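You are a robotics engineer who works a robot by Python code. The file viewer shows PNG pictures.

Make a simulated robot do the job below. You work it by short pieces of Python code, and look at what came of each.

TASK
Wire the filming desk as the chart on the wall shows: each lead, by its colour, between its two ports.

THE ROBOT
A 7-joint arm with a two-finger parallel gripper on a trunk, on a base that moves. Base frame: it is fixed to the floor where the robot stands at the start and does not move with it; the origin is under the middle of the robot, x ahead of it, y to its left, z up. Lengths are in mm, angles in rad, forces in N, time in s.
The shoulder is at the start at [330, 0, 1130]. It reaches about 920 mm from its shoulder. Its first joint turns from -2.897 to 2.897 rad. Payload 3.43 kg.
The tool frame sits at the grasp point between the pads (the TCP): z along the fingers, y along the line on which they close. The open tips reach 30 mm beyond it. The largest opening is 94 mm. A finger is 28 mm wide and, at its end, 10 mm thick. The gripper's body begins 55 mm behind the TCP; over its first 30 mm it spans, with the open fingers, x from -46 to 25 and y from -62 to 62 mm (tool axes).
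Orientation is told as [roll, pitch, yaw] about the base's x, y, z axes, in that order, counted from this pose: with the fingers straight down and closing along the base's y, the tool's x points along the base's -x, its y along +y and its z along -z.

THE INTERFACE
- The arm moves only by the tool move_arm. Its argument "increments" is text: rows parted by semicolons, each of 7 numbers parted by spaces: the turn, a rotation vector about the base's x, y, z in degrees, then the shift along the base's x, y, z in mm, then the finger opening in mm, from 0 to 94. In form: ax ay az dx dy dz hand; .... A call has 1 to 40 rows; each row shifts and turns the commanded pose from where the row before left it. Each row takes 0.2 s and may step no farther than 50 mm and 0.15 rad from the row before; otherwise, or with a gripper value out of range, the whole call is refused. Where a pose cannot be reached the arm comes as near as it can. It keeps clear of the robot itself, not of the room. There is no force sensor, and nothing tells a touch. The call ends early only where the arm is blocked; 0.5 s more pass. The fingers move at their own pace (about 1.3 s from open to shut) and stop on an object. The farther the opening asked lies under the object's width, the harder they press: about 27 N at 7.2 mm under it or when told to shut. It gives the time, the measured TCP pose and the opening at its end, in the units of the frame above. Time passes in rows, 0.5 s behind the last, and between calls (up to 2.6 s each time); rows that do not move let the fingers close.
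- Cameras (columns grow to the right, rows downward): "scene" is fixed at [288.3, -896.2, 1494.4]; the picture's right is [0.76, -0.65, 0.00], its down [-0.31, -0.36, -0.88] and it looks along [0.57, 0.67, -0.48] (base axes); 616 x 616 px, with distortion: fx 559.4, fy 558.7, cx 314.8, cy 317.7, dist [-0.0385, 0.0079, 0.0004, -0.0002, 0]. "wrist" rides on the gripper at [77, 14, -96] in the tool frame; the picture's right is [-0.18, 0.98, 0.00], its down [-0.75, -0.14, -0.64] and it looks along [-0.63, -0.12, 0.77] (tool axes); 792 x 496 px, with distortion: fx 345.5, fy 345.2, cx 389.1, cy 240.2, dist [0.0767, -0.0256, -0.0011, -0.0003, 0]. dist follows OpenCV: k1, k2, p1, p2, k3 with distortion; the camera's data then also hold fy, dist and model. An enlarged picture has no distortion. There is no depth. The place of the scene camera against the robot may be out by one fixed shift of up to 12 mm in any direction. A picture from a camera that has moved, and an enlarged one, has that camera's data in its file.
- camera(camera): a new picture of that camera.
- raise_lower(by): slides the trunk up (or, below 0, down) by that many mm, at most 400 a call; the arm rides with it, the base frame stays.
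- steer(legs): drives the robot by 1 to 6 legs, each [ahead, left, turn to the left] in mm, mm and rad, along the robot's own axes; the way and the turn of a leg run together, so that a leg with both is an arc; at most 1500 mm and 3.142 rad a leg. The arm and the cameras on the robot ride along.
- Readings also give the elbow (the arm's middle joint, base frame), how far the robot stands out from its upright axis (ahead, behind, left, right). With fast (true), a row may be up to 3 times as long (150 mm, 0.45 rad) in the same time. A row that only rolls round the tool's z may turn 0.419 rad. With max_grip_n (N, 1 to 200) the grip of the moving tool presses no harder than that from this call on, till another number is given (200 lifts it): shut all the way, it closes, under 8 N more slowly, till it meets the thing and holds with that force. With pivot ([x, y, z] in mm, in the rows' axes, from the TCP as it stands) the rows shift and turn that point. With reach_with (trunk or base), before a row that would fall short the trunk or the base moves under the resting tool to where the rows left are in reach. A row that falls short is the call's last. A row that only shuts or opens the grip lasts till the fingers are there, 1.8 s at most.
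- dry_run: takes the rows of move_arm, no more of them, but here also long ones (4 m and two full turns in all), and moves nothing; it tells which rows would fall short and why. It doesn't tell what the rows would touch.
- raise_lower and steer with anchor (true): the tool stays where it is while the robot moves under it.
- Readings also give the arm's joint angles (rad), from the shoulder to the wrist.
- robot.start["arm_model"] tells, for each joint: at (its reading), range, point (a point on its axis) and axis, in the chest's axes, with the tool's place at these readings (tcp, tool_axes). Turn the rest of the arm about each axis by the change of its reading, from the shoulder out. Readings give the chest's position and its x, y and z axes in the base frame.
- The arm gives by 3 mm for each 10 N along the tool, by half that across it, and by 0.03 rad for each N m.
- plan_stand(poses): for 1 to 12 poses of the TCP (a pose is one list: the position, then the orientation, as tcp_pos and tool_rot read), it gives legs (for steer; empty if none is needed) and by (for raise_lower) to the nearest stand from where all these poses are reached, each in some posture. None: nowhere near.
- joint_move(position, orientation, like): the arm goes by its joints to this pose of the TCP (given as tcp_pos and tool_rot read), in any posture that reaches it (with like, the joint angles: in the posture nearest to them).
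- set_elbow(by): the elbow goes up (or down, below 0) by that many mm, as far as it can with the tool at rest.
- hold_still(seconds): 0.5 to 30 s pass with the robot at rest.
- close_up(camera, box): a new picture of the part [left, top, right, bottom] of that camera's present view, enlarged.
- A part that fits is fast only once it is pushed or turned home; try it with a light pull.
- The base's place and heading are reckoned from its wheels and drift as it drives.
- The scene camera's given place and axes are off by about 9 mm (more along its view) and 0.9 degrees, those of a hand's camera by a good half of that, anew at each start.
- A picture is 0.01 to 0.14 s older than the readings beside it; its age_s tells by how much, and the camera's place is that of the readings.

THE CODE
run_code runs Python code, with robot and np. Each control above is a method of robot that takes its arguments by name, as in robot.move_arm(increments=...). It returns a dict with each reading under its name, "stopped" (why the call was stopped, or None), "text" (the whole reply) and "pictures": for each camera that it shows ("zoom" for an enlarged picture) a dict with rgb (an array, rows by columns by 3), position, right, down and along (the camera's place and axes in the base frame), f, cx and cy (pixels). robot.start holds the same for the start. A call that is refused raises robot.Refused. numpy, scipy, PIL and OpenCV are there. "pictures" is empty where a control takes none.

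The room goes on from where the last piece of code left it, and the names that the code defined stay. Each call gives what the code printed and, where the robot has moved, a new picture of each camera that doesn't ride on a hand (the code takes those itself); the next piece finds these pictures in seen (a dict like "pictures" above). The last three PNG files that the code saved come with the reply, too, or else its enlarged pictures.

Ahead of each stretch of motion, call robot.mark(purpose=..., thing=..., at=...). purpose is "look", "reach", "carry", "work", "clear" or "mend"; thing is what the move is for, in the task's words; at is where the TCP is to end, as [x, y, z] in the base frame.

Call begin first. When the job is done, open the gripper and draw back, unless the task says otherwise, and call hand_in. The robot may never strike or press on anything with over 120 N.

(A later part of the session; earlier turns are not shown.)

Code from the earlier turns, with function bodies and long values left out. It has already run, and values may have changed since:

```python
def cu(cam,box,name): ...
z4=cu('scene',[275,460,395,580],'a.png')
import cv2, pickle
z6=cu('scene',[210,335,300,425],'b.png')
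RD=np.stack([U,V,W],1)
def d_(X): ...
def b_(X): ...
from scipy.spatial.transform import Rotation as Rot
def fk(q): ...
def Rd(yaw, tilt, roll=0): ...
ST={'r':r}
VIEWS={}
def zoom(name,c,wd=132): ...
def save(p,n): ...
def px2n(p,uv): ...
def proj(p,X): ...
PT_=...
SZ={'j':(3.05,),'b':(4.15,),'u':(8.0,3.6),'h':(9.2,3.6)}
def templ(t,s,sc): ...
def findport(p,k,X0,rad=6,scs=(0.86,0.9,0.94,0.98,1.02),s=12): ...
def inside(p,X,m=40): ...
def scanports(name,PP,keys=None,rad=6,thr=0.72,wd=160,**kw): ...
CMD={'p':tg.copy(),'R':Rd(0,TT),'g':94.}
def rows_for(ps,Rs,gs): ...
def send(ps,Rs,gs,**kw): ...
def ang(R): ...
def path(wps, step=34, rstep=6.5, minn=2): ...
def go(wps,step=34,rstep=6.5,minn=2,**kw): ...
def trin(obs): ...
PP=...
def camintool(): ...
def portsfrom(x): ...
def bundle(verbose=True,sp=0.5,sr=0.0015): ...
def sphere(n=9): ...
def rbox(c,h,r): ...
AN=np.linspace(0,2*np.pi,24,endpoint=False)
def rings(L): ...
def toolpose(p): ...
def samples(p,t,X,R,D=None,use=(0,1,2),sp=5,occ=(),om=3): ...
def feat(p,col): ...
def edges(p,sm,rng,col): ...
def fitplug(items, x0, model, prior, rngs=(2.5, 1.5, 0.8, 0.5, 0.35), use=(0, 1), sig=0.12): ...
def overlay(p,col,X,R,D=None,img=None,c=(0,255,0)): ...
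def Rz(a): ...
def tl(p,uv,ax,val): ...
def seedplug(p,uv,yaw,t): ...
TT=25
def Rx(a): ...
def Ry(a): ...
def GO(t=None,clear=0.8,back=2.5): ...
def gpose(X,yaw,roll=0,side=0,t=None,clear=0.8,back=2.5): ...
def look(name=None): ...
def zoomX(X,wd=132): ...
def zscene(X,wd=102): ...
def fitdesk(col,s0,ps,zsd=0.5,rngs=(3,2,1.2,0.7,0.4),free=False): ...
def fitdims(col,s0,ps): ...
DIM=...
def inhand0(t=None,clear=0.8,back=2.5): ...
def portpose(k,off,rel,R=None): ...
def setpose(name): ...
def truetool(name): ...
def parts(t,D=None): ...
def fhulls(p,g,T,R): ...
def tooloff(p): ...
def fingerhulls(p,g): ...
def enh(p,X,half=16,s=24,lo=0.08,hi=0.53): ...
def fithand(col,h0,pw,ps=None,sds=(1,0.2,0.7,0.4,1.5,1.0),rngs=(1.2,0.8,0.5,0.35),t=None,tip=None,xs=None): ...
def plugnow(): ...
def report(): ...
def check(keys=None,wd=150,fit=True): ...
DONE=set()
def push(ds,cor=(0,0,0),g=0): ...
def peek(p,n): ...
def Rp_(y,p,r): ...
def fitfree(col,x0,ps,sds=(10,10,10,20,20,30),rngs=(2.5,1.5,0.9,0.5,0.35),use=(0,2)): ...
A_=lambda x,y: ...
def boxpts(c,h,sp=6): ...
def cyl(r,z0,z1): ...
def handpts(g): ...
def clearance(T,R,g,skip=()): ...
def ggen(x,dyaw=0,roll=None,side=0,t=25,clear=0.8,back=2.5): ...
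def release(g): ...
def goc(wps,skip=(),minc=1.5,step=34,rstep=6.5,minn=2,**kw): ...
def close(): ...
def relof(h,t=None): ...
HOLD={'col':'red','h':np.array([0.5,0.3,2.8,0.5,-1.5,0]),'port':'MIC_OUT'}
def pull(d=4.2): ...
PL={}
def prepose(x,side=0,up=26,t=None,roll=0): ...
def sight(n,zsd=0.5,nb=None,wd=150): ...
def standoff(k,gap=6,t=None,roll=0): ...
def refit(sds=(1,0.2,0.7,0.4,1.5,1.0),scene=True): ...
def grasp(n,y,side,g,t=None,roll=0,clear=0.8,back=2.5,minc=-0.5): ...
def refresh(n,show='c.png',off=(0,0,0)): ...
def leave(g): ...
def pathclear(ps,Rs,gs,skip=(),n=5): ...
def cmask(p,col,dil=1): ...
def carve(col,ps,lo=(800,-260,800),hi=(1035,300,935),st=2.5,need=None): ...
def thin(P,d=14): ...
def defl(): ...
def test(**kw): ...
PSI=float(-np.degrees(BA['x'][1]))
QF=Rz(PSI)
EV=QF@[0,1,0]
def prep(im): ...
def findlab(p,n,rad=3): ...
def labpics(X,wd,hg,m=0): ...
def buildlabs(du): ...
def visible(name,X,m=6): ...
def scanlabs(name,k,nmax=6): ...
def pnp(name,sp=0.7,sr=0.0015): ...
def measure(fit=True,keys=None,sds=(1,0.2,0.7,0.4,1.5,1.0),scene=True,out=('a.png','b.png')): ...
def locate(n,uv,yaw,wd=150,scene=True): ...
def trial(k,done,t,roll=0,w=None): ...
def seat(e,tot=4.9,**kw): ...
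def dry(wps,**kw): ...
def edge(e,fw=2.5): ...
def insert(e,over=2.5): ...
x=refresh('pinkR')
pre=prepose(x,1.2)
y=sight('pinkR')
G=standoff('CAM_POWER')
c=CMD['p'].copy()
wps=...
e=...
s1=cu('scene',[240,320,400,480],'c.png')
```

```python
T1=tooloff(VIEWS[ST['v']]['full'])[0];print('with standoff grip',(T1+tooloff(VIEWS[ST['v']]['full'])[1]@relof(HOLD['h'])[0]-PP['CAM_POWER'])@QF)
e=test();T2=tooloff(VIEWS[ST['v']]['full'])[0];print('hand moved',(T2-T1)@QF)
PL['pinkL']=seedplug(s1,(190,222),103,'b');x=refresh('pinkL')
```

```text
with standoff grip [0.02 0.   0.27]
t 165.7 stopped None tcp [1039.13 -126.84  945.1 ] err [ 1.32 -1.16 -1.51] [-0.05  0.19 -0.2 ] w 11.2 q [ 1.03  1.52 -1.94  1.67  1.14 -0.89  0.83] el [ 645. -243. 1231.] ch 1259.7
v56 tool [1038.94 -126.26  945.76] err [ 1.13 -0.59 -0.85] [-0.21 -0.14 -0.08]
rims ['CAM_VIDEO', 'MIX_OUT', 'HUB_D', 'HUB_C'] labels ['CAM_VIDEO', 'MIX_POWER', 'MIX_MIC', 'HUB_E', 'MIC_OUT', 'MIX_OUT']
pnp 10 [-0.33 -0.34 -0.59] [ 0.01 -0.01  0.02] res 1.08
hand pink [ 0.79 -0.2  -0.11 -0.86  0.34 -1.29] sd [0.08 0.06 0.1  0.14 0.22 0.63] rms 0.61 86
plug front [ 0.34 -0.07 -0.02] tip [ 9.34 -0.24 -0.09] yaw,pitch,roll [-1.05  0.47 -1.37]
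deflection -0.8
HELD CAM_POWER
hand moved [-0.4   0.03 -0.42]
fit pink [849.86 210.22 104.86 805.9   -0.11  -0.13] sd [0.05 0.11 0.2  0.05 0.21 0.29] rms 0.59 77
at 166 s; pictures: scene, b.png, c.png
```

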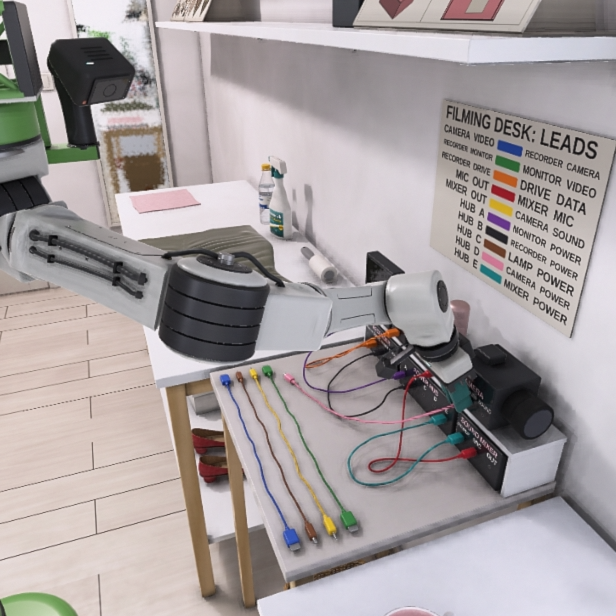

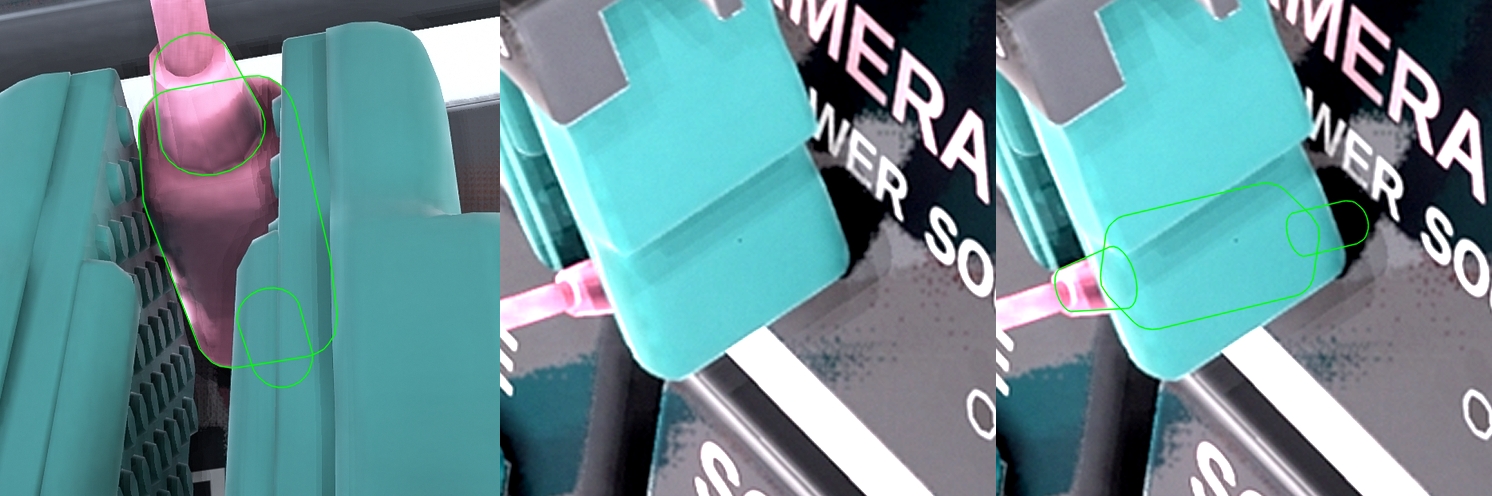

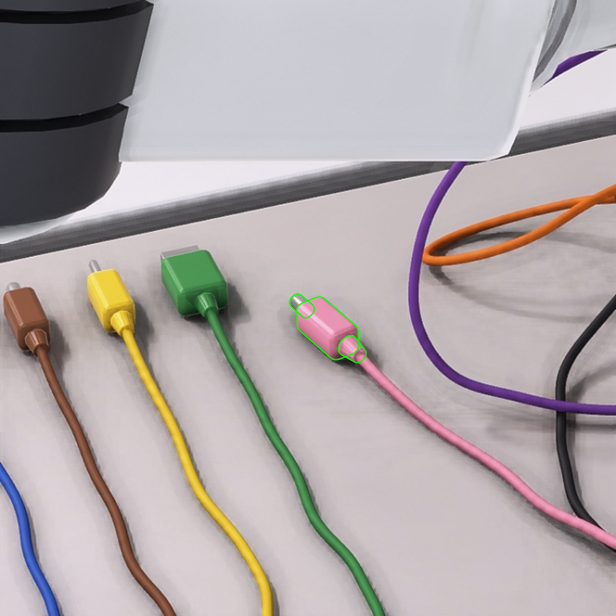

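```python
def preview(seq,q=None):
    q=np.array(ST['r']['joint angles']) if q is None else q;ch=d_(ST['r']['chest position']);Rc=RD.T@np.array(ST['r']['chest axes']).T;out=[]
    for p,R in seq:
        pp=Rc.T@(p-ch);RR=Rc.T@R
        for k in range(12):
            t,Rr,pts,axs=fk(q);e=np.r_[(pp-t)/300,Rot.from_matrix(RR@Rr.T).as_rotvec()]
            J=np.vstack([np.cross(axs,t-pts).T/300,axs.T]);q=q+J.T@np.linalg.solve(J@J.T+1e-4*np.eye(6),e)
        out.append(q.copy())
    return np.array(out)
c=CMD['p'].copy();x=PL['pinkL'];pre=prepose(x,0,t=30)
wps=[(c+[-12,0,22],(PSI,TT),21),((975,-85,972),(14,TT),21),((900,30,955),(55,28),21),((865,140,900),(96,30),21),(pre,(x[2],30),21)]
P=path(wps,38);Q=preview(list(zip(P[0],P[1])));print(Q[::3],Q[-1]);dry(wps,step=38)
for ro in(-24,):
    R=Rd(PSI,30,ro);T=PP['HUB_D']-R@inhand0(30)[0];print(T,clearance(T,R,11)[:5])
    print(preview([(pre+(T-pre)*s+[0,0,60*np.sin(np.pi*s)],Rd(x[2]*(1-s),30,ro*s)) for s in np.linspace(0,1,15)],Q[-1])[::2])
```

```text
[[ 1.06  1.55 -1.92  1.73  1.15 -0.91  0.85]
 [ 1.17  1.6  -1.94  2.    1.14 -0.87  0.72]
 [ 1.19  1.62 -1.98  2.13  1.16 -0.78  0.48]
 [ 1.14  1.63 -2.02  2.18  1.26 -0.69  0.19]
 [ 1.04  1.64 -2.04  2.16  1.44 -0.64 -0.18]
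 [ 0.9   1.58 -2.05  2.08  1.62 -0.68 -0.56]
 [ 0.76  1.47 -2.08  1.95  1.67 -0.73 -0.79]] [ 0.76  1.47 -2.08  1.95  1.67 -0.73 -0.79]
every row is in reach
[1036.43  -18.57  863.47] [(2.4, 'tip', 'rack'), (7.1, 'fing', 'MIC_OUT_r'), (8.9, 'fing', 'MIC_OUT'), (10.7, 'rail', 'MIC_OUT_r'), (12.1, 'rail', 'MIC_OUT')]
[[ 0.76  1.47 -2.08  1.95  1.67 -0.73 -0.79]
 [ 0.85  1.54 -2.11  2.04  1.45 -0.6  -0.43]
 [ 0.94  1.53 -2.1   2.09  1.13 -0.61 -0.03]
 [ 1.01  1.45 -2.05  2.1   0.87 -0.75  0.28]
 [ 1.02  1.36 -2.01  2.06  0.68 -0.92  0.52]
 [ 0.99  1.28 -1.99  1.98  0.54 -1.08  0.72]
 [ 0.92  1.21 -1.96  1.84  0.46 -1.23  0.89]
 [ 0.81  1.16 -1.93  1.63  0.44 -1.34  1.04]]
at 166 s; pictures: scene
```

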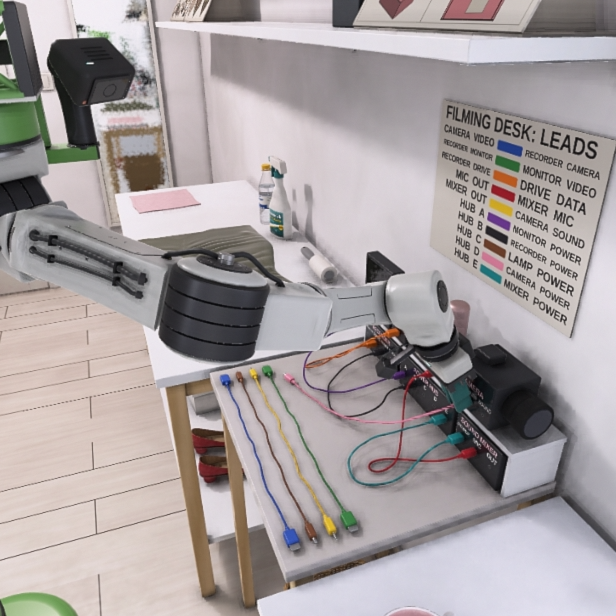

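```python
leave(21)
robot.mark(purpose='reach',thing='pink lead, left plug',at=list(b_(pre)))
goc(wps,skip=('CAM_POWER',),step=38)
y=sight('pinkL')
```

```text
t 166.7 stopped None tcp [1037.47 -127.85  945.4 ] err [-1.34 -2.18 -1.21] [-0.1  -0.04 -0.23] w 20.7 q [ 1.04  1.52 -1.94  1.68  1.14 -0.89  0.84] el [ 645. -247. 1231.] ch 1260.1
clear [(9.0, 'tip', 'camera', 0), (19.1, 'fing', 'camera', 0), (27.1, 'tip', 'desk', 18), (40.7, 'rail', 'mic', 0), (45.1, 'tip', 'rack', 0)] of 19
t 170.9 stopped None tcp [861.3 171.  858.8] err [ 1.28 -0.92 -0.88] [-0.01 -0.1  -0.04] w 20.7 q [ 0.77  1.47 -2.07  1.95  1.67 -0.74 -0.79] el [ 711. -178. 1202.] ch 1258.3
v57 tool [860.7  171.62 859.64] err [ 0.68 -0.3  -0.04] [-0.08  0.1  -0.07]
fit pink [850.03 211.15 104.84 806.48  -0.41  -0.03] sd [0.05 0.26 0.11 0.17 0.24 0.25] rms 0.47 108
tool-relative; was [849.86 210.22 104.86]
at 171 s; pictures: scene, a.png, b.png
```

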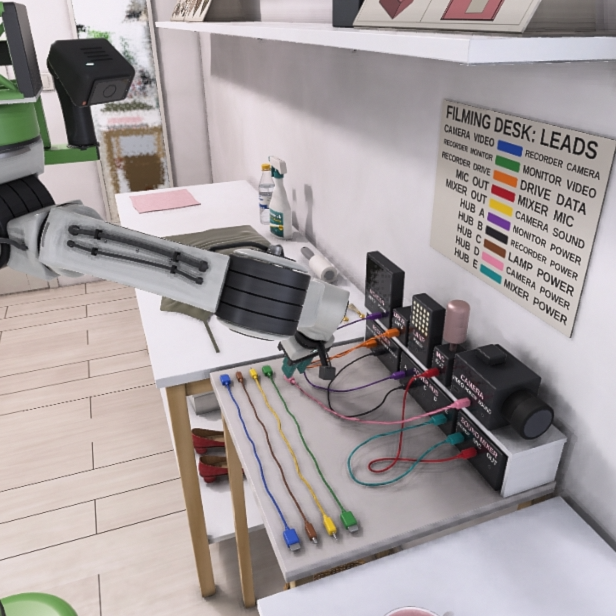

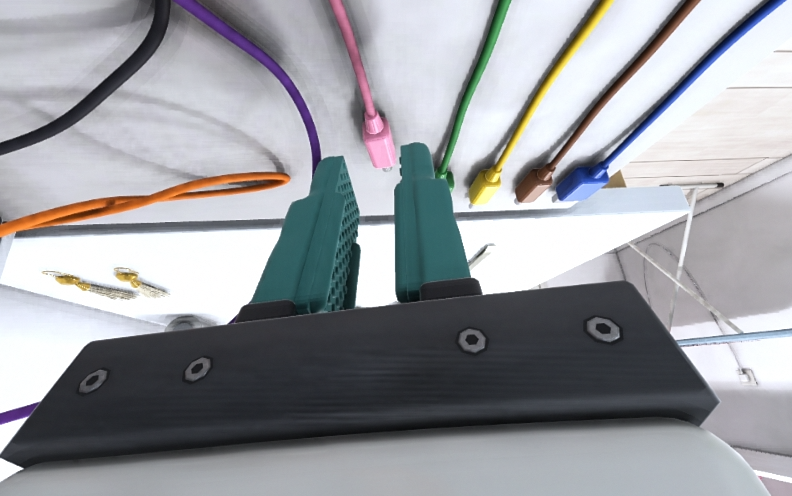

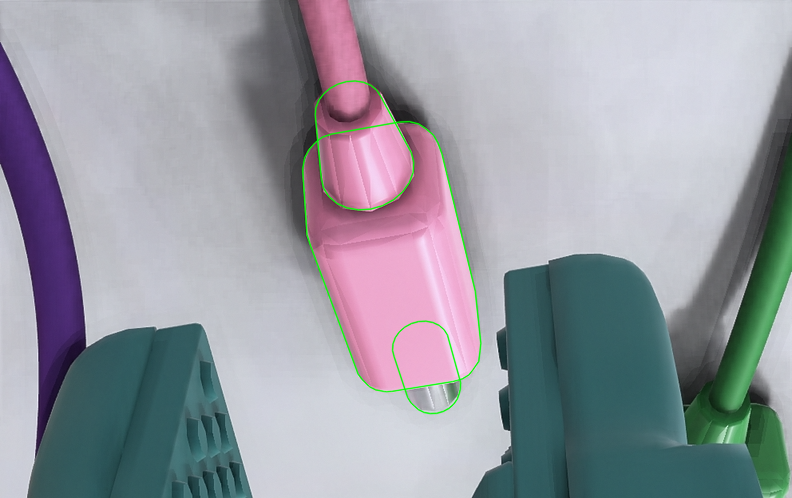

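```python
y[3]-=0.2;y[1]+=0.2
grasp('pinkL',y,1.2,19.5,t=30,back=2.5)
assert 9.5<ST['r']['gripper_width']<12.5
G=standoff('HUB_D',roll=-24);c=CMD['p'].copy()
wps=[(c+[-3,-4,28],(102,30,0),0),((865,120,910),(70,30,-5),0),((905,50,922),(28,30,-14),0),((968,8,905),(4,30,-23),0),(G+[-12,6,9],(PSI,30,-24),0),(G,(PSI,30,-24),0)]
robot.mark(purpose='carry',thing='pink lead to HUB D',at=list(b_(G)))
goc(wps,minc=-0.5,step=32)
e=measure();s1=cu('scene',[300,320,500,520],'c.png')
```

```text
clear [(1.5, 'tip', 'desk', 3), (24.2, 'fing', 'desk', 3), (59.7, 'cam', 'desk', 3), (69.6, 'rail', 'desk', 3), (76.4, 'tip', 'tableL', 3)] of 4
t 172.4 stopped None tcp [856.43 180.31 834.3 ] err [ 0.65 -2.39  0.2 ] [ 0.18  0.1  -0.04] w 19.3 q [ 0.74  1.42 -2.1   1.92  1.62 -0.72 -0.78] el [ 715. -165. 1185.] ch 1258.2
t 173.4 stopped None tcp [856.56 180.25 834.2 ] err [ 0.78 -2.45  0.1 ] [ 0.18  0.1  -0.04] w 10.9 q [ 0.74  1.42 -2.1   1.91  1.62 -0.72 -0.78] el [ 715. -165. 1185.] ch 1258.2
clear [(13.9, 'tip', 'desk', 0), (16.7, 'fing', 'MIC_OUT_r', 20), (16.9, 'tip', 'HUB_E', 20), (17.4, 'tip', 'rack', 20), (19.4, 'tip', 'HUB_E_r', 20)] of 21
t 178.2 stopped None tcp [1019.11  -20.03  861.7 ] err [-2.31 -1.06 -1.67] [-0.07  0.06  0.16] w 10.9 q [ 0.86  1.12 -1.92  1.69  0.4  -1.37  1.  ] el [ 668. -170. 1086.] ch 1258.1
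v58 tool [1020.07  -18.29  861.63] err [-1.36  0.68 -1.74] [ 0.17  0.03 -0.01]
rims ['HUB_C'] labels ['MIX_POWER', 'MIX_MIC', 'CAM_SOUND', 'MIX_OUT']
pnp 5 [-0.08 -1.25  1.06] [-0.01  0.04 -0.08] res 1.78
hand pink [-0.74  0.23  0.31  0.17 -0.05 -0.81] sd [0.05 0.05 0.03 0.13 0.1  0.65] rms 0.82 106
plug front [-17.23  -0.59  -0.66] tip [-8.23 -0.55 -0.67] yaw,pitch,roll [  0.28   0.03 -24.83]
at 178 s; pictures: scene, b.png, a.png, c.png
```

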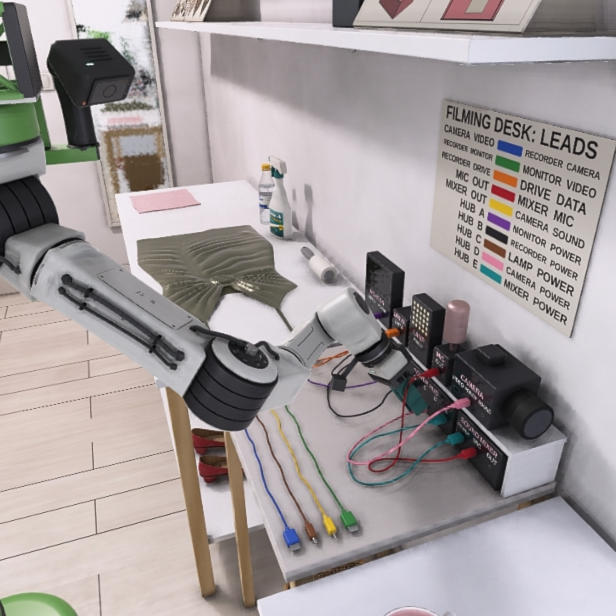

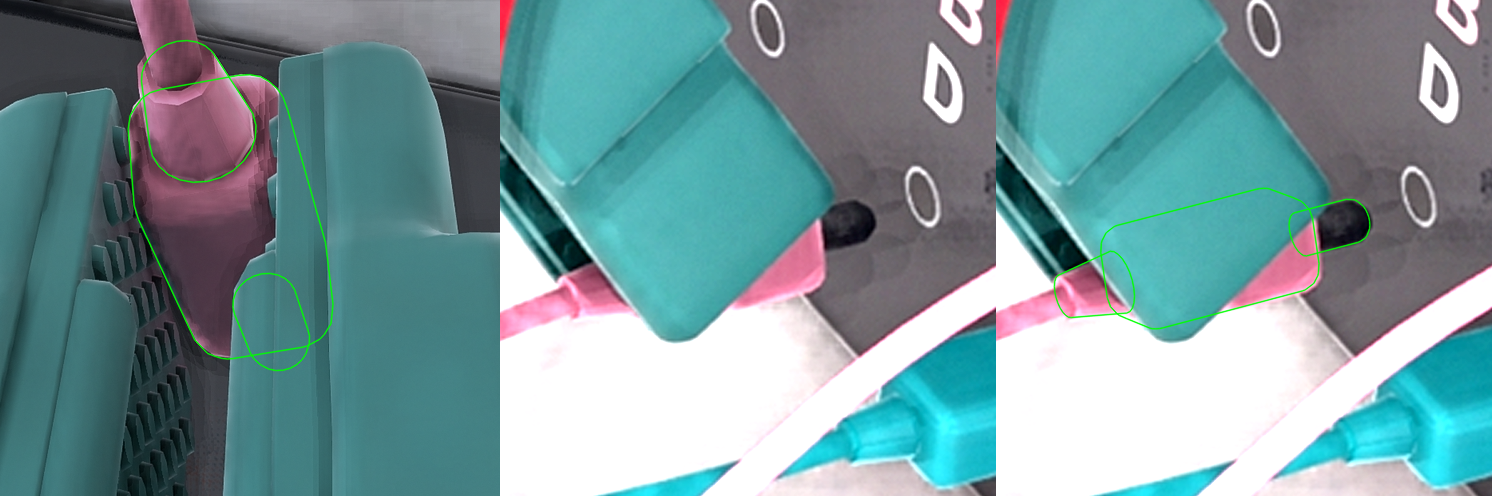

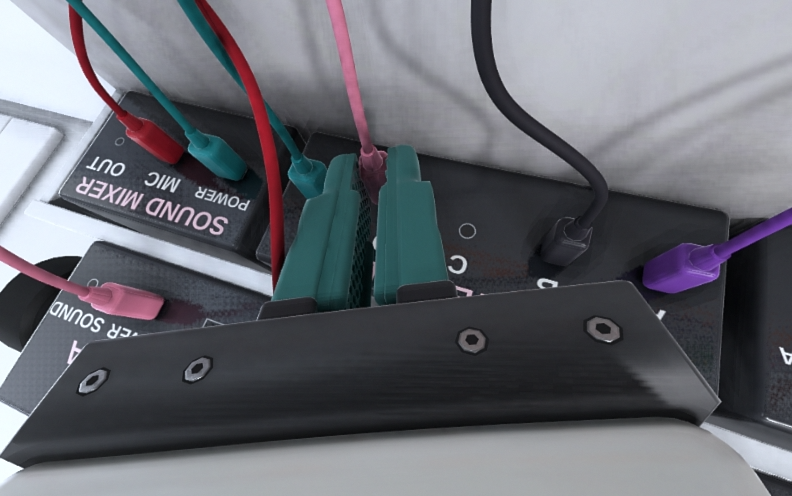

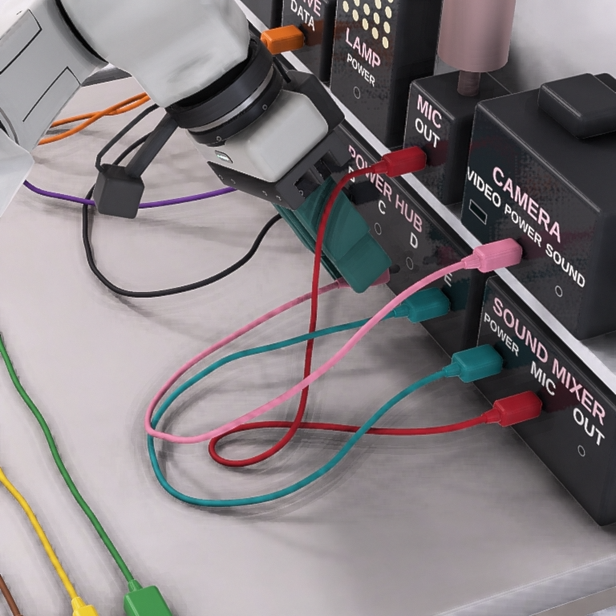

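```python
def seat(e,tot=4.9,**kw):
    insert(e,max(tot-defl(),4.0))
    e=measure(out=('c.png','a.png'),**kw);T1,R1=tooloff(VIEWS[ST['v']]['full']);alt=(T1+R1@relof(HOLD['h'],HOLD.get('t'))[0]-PP[HOLD['port']])@QF
    print('deflection %.1f'%defl(),'with standoff grip',alt)
    if -0.4<e[0][0]<0.9: e=test(**kw)
    return e
def test(**kw):
    pull(defl()+1.2);e=measure(out=('c.png','b.png'),**kw);print('deflection %.1f'%defl())
    if -0.4<e[0][0]<0.9: DONE.add(HOLD['port']);print('HELD',HOLD['port'])
    return e
e=seat(e)
```

```text
t 180.0 stopped None tcp [1036.56  -17.49  863.2 ] err [-6.09  0.73 -0.84] [-0.07  0.71 -0.05] w 10.9 q [ 0.81  1.14 -1.89  1.61  0.44 -1.35  0.99] el [ 678. -158. 1092.] ch 1259.3
v59 tool [1037.59  -18.97  864.52] err [-5.06 -0.75  0.49] [ 0.09 -0.75 -0.06]
rims ['HUB_C'] labels ['MIX_POWER', 'MIX_MIC', 'MIX_OUT']
pnp 4 [ 0.    0.29 -0.67] [-0.02  0.02  0.02] res 0.95
hand pink [-0.44  0.08  0.01  0.23 -0.28 -0.11] sd [0.05 0.05 0.04 0.14 0.14 0.64] rms 0.53 109
plug front [ 0.36 -0.17 -0.01] tip [ 9.36 -0.15 -0.09] yaw,pitch,roll [  0.12   0.54 -24.19]
deflection 5.1 with standoff grip [0.07 0.09 0.21]
t 180.8 stopped None tcp [1036.18  -17.62  862.8 ] err [-0.2   0.66 -1.24] [-0.05 -0.05  0.21] w 10.9 q [ 0.82  1.13 -1.9   1.62  0.42 -1.35  0.99] el [ 678. -162. 1092.] ch 1259.7
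v60 tool [1037.02  -18.9   864.21] err [ 0.63 -0.62  0.17] [ 0.03 -0.   -0.1 ]
rims ['HUB_C'] labels ['MIX_POWER', 'MIX_MIC', 'MIX_OUT']
pnp 4 [ 0.22  0.02 -0.73] [0.02 0.02 0.03] res 1.04
hand pink [-0.55  0.06 -0.01  0.   -0.06  0.35] sd [0.06 0.06 0.05 0.17 0.2  0.65] rms 0.68 108
plug front [ 0.27 -0.2  -0.08] tip [ 9.27 -0.18 -0.07] yaw,pitch,roll [  0.09  -0.03 -23.73]
deflection -0.9
HELD HUB_D
at 181 s; pictures: scene, a.png, b.png, c.png
```

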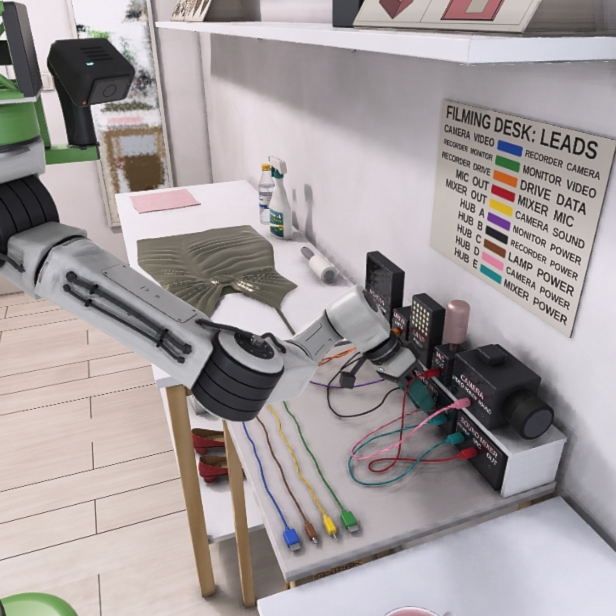

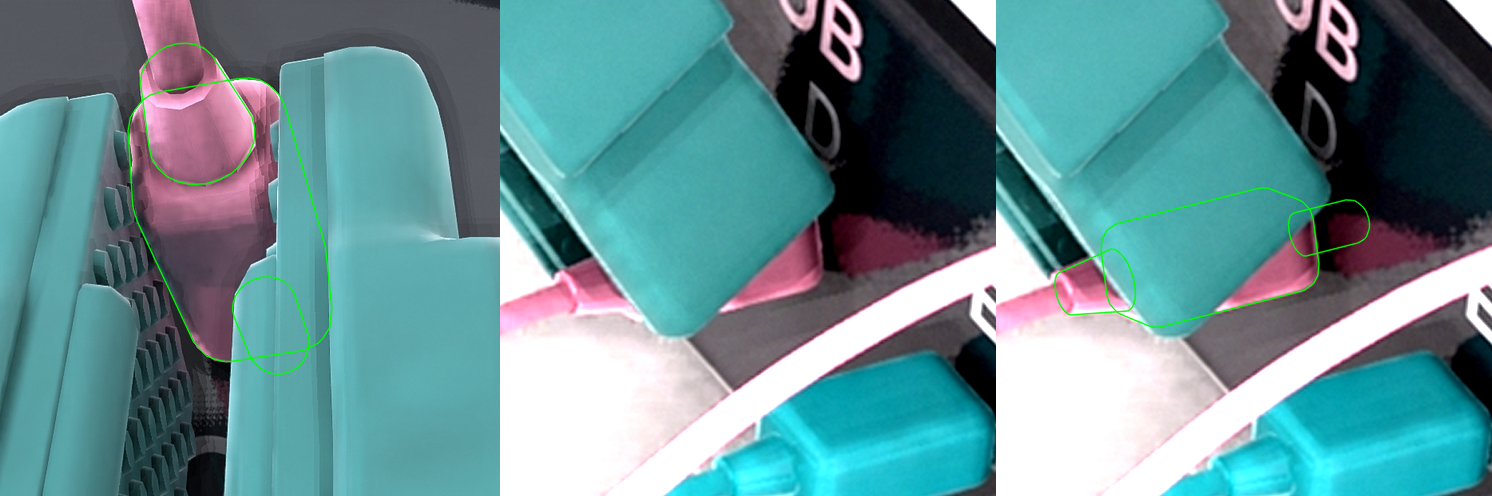

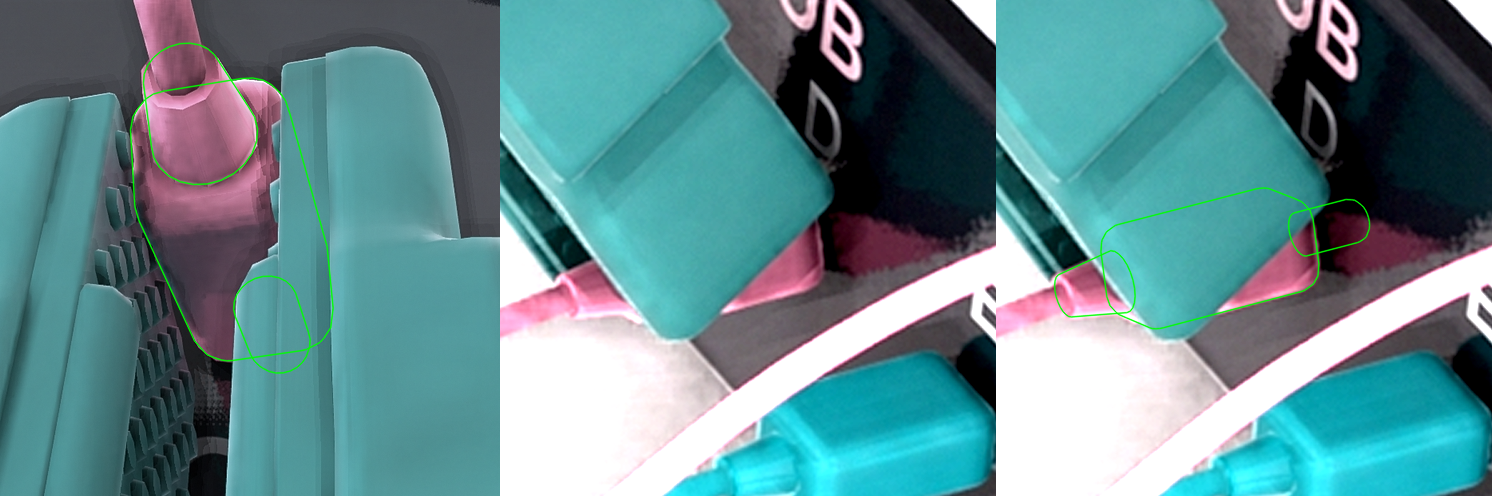

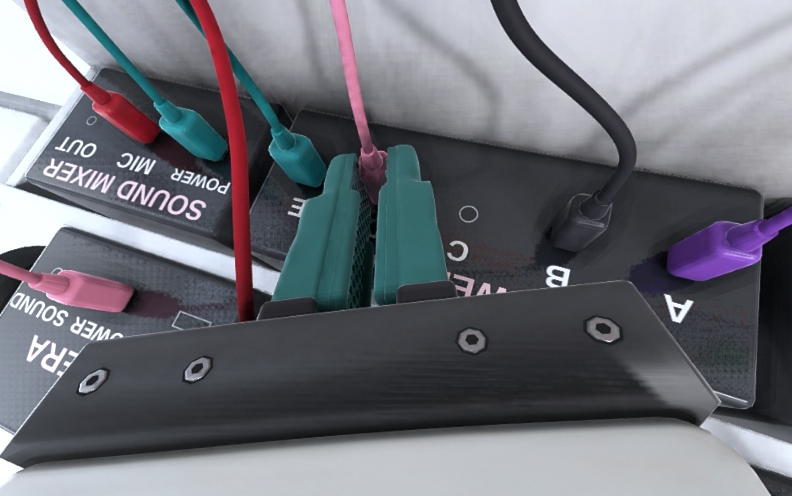

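```python
c=CMD['p'].copy();R=CMD['R'];x=PL['greenL']=np.array([818.1,255.3,89.5]);pre=prepose(x,-1.2)
wps=[(c-R[:,2]*26,(PSI,30,-24),21),((985,25,920),(6,29,-18),24),((900,100,945),(42,26,-5),28),((828,190,895),(82,TT,0),28),(pre,(x[2],TT,0),28)]
P=path(wps,38);print(preview(list(zip(P[0],P[1])))[::4])
leave(20)
robot.mark(purpose='reach',thing='green lead, left plug',at=list(b_(pre)))
goc(wps,skip=('HUB_D',),step=38)
y=sight('greenL',wd=160)
save(fitdims('green',y[:3],[ST['pz']]),'c.png')
```

```text
[[ 0.83  1.14 -1.89  1.67  0.42 -1.39  1.  ]
 [ 0.98  1.16 -1.85  2.08  0.56 -1.42  0.91]
 [ 1.06  1.23 -1.86  2.24  0.8  -1.22  0.58]
 [ 1.01  1.28 -1.92  2.28  1.01 -1.08  0.23]
 [ 0.84  1.25 -2.01  2.17  1.1  -0.98 -0.11]]
t 181.8 stopped None tcp [1036.81  -19.1   863.9 ] err [-0.57 -0.83 -0.14] [-0.05 -0.05  0.21] w 19.6 q [ 0.82  1.13 -1.9   1.62  0.41 -1.34  0.99] el [ 678. -160. 1091.] ch 1259.7
clear [(1.8, 'fing', 'MIC_OUT_r', 0), (6.6, 'fing', 'MIC_OUT', 0), (8.0, 'tip', 'rack', 0), (11.2, 'tip', 'MIC_OUT_r', 1), (13.1, 'tip', 'MIC_OUT', 1)] of 18
t 186.0 stopped None tcp [819.1  214.98 857.3 ] err [ 0.13 -2.45 -2.51] [ 0.1  -0.05  0.18] w 27.8 q [ 0.83  1.24 -2.03  2.15  1.1  -0.96 -0.14] el [ 683. -177. 1123.] ch 1259.2
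v61 tool [819.45 216.53 858.95] err [ 0.48 -0.89 -0.86] [ 0.12  0.07 -0.01]
fit green [817.99 259.4   89.76 802.67  -0.61  -0.42] sd [0.04 0.24 0.13 0.2  0.27 0.23] rms 1.04 122
tool-relative; was [818.1 255.3  89.5]
green [817.37 256.66  90.51 805.38  26.47  19.1   11.58   2.99   7.89   3.98   2.78] 0.39
at 186 s; pictures: scene, a.png, b.png, c.png
```

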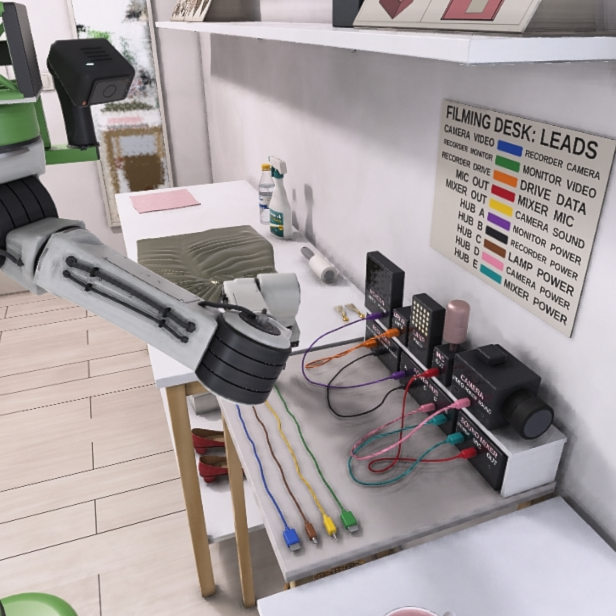

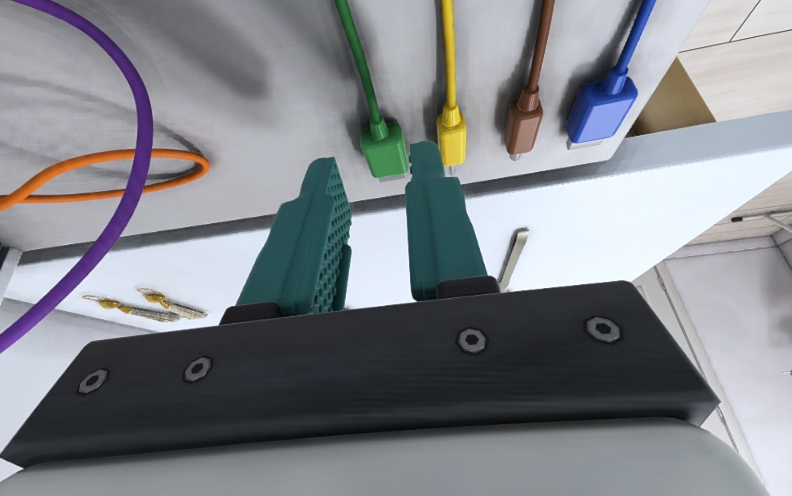

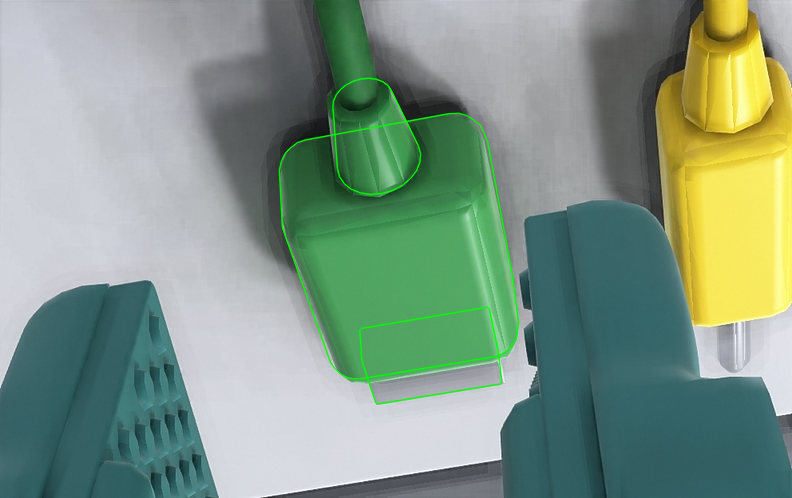

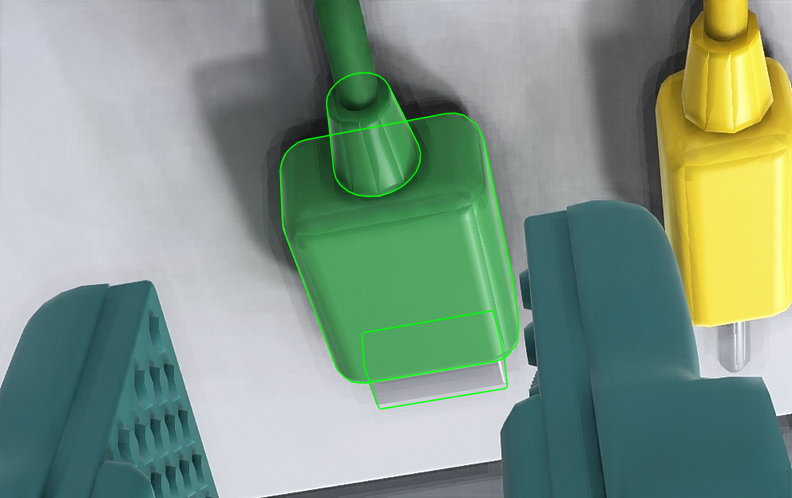

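```python
DIM['h'][1]=19
y,ims=fitdesk('green',PL['greenL'],[ST['pz']],zsd=1.0);save(ims[0],'a.png')
zz=zoom(ST['v'],(480,125),150);_=fitdesk('yellow',PL['yellowL'],[zz],zsd=1.0);_=fitdesk('brown',PL['brownL'],[zz],zsd=1.0)
for n,p in(('greenR',z4),('blueR',z4),('greenL',z6),('blueL',z6)):
    x,ims=fitdesk(n[:-1],PL[n],[p],zsd=0.05)
    if n!='greenL': PL[n]=x[:3]
```

```text
fit green [817.25 255.68  90.68 806.03  -0.16   0.1 ] sd [0.03 0.19 0.11 0.15 0.24 0.23] rms 0.54 118
fit yellow [786.26 254.83  90.62 806.48  -0.29   0.  ] sd [0.05 0.26 0.11 0.2  0.25 0.26] rms 0.51 104
fit brown [755.12 255.09  90.67 806.1   -0.14  -0.03] sd [0.08 0.24 0.13 0.18 0.24 0.26] rms 0.39 117
fit green [ 821.   -208.79  -89.5   805.89   -0.23    0.04] sd [0.05 0.09 0.15 0.05 0.25 0.28] rms 0.74 103
fit blue [ 727.89 -209.7   -89.67  805.89   -0.14    0.37] sd [0.04 0.09 0.12 0.05 0.25 0.25] rms 0.66 108
fit green [817.01 254.66  89.89 805.89   0.14  -0.25] sd [0.05 0.14 0.18 0.05 0.23 0.27] rms 0.89 84
fit blue [724.01 253.68  90.03 805.89   0.04  -0.2 ] sd [0.04 0.15 0.16 0.05 0.24 0.25] rms 0.84 86
at 186 s; pictures: a.png
```

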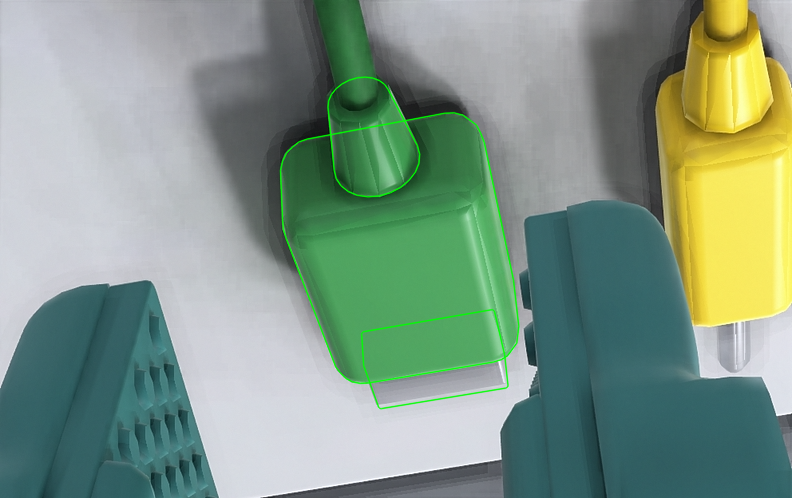

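```python
grasp('greenL',y,-1.0,27,back=2.7)
assert 16.5<ST['r']['gripper_width']<19.5
G=standoff('REC_MON');c=CMD['p'].copy()
wps=[(c+[0,8,26],(90,TT),0),((833,292,910),(80,TT),0),((888,316,940),(50,TT),0),((962,292,925),(14,TT),0),(G+[-14,6,16],(1,TT),0),(G,(PSI,TT),0)]
P=path(wps,32);print(preview(list(zip(P[0],P[1])))[::4])
robot.mark(purpose='carry',thing='green lead to RECORDER MONITOR',at=list(b_(G)))
goc(wps,minc=-0.5,step=32)
e=measure();s1=cu('scene',[260,290,500,530],'c.png')
```

```text
clear [(2.1, 'tip', 'desk', 3), (25.9, 'fing', 'desk', 3), (36.0, 'tip', 'tableL', 3), (53.6, 'fing', 'tableL', 3), (71.8, 'cam', 'desk', 3)] of 4
t 187.0 stopped None tcp [815.96 226.6  833.8 ] err [-2.14 -1.92 -0.99] [ 0.1  -0.05 -0.14] w 27.8 q [ 0.8   1.2  -2.06  2.1   1.06 -0.94 -0.16] el [ 685. -167. 1110.] ch 1259.2
t 187.8 stopped None tcp [816.09 226.54 833.5 ] err [-2.01 -1.98 -1.29] [ 0.1  -0.05 -0.14] w 17.9 q [ 0.8   1.2  -2.06  2.09  1.06 -0.94 -0.16] el [ 685. -167. 1110.] ch 1259.2
[[ 0.79  1.21 -2.03  2.11  1.08 -0.96 -0.14]
 [ 0.61  1.21 -1.84  2.14  0.99 -1.14  0.32]
 [ 0.51  1.16 -1.74  2.05  0.83 -1.3   0.78]
 [ 0.43  1.11 -1.68  1.89  0.71 -1.43  1.13]
 [ 0.37  1.05 -1.65  1.57  0.63 -1.37  1.29]]
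clear [(10.9, 'tip', 'REC_DRIVE', 17), (11.3, 'rail', 'MON_POWER_r', 17), (13.6, 'tip', 'desk', 0), (15.4, 'tip', 'REC_DRIVE_r', 17), (16.6, 'tip', 'rack', 17)] of 18
t 191.8 stopped None tcp [1020.42  251.74  863.4 ] err [-1.17 -2.15 -2.33] [0.05 0.19 0.02] w 17.8 q [ 0.37  1.04 -1.65  1.54  0.63 -1.35  1.27] el [ 737.  -24. 1070.] ch 1259.7
v62 tool [1020.35  252.8   864.79] err [-1.24 -1.08 -0.94] [-0.05 -0.12 -0.03]
rims ['REC_CAM'] labels ['REC_POWER', 'REC_CAM', 'HUB_A']
pnp 4 [-0.01 -0.67 -0.65] [-0.02  0.02  0.03] res 0.96
hand green [-0.41  0.07  0.35  0.05  0.19 -0.73] sd [0.05 0.04 0.04 0.12 0.1  0.3 ] rms 0.78 127
plug front [-15.95  -1.87  -1.53] tip [-7.95 -1.86 -1.57] yaw,pitch,roll [ 0.03  0.33 -0.78]
at 192 s; pictures: scene, b.png, a.png, c.png
```

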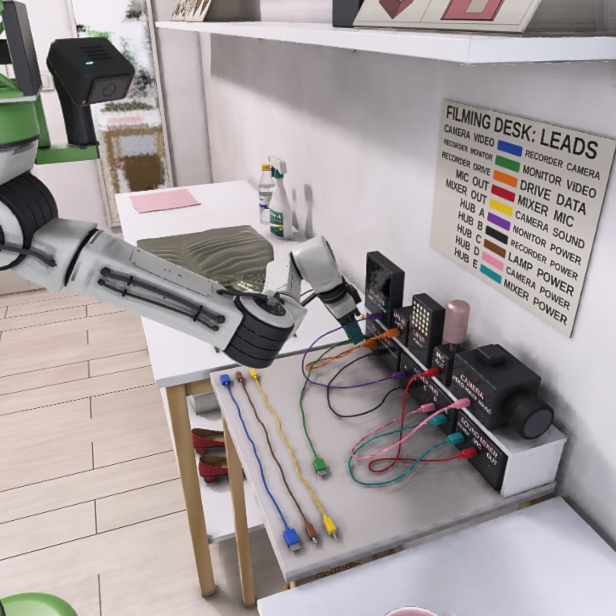

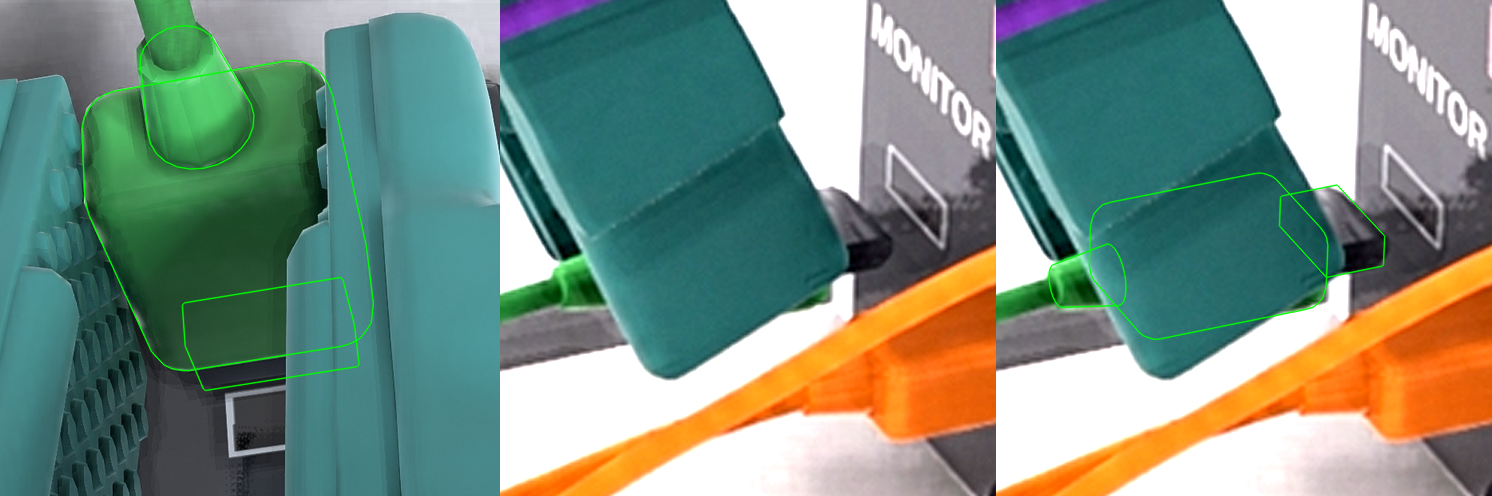

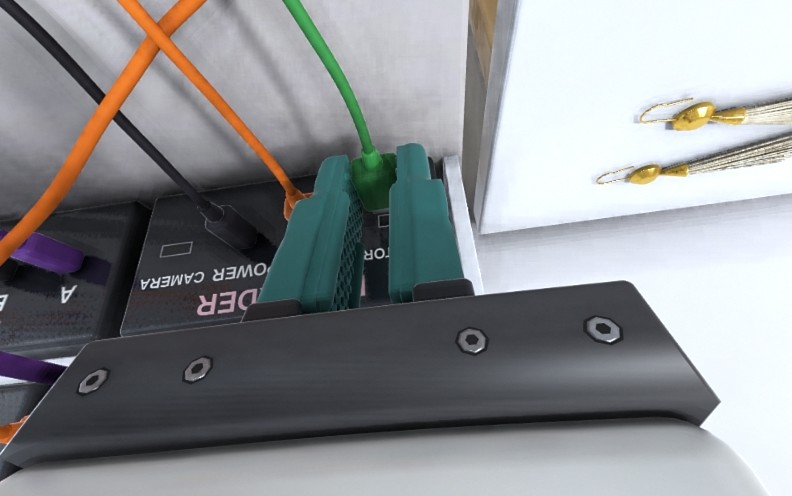

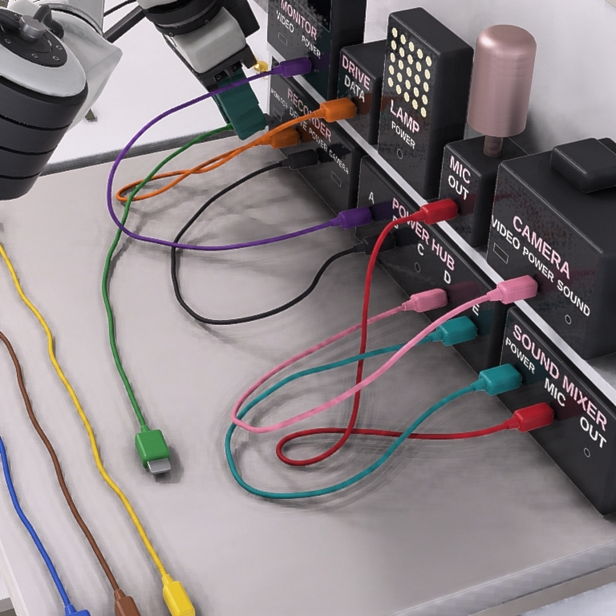

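```python
def rimpic(n='c.png'):
    k=HOLD['port'];z=np.array(SZ[PT_[k]])*0.864;ims=[]
    pts=[PP[k]+EV*a*z[0]+[0,0,b*z[-1]] for a,b in((-1,-1),(1,-1),(1,1),(-1,1))] if len(z)==2 else [PP[k]+EV*np.cos(a)*z[0]+[0,0,np.sin(a)*z[0]] for a in AN]
    im=ST['pz']['rgb'].copy();cv2.polylines(im,[(proj(ST['pz'],np.array(pts))*16).astype(np.int32)],True,(255,0,0),1,cv2.LINE_AA,4);save(im,n)
e=edge(e,3.6);rimpic()
```

```text
t 192.5 stopped None tcp [1024.57  253.2   865.7 ] err [-0.61 -2.59 -1.59] [0.05 0.19 0.02] w 17.8 q [ 0.36  1.04 -1.64  1.52  0.63 -1.34  1.27] el [ 738.  -21. 1071.] ch 1259.7
v63 tool [1023.93  255.36  864.93] err [-1.24 -0.43 -2.36] [-0.01 -0.14  0.02]
rims ['REC_CAM'] labels ['REC_POWER', 'REC_CAM', 'HUB_A']
pnp 4 [-0.03 -0.8   0.72] [-0.05 -0.03  0.  ] res 1.14
hand green [-0.53  0.05  0.4  -0.06  0.2  -0.51] sd [0.04 0.04 0.04 0.1  0.09 0.31] rms 0.69 125
plug front [-12.44   0.44   0.13] tip [-4.44  0.43  0.09] yaw,pitch,roll [-0.06  0.32 -0.54]
at 193 s; pictures: scene, b.png, a.png, c.png
```

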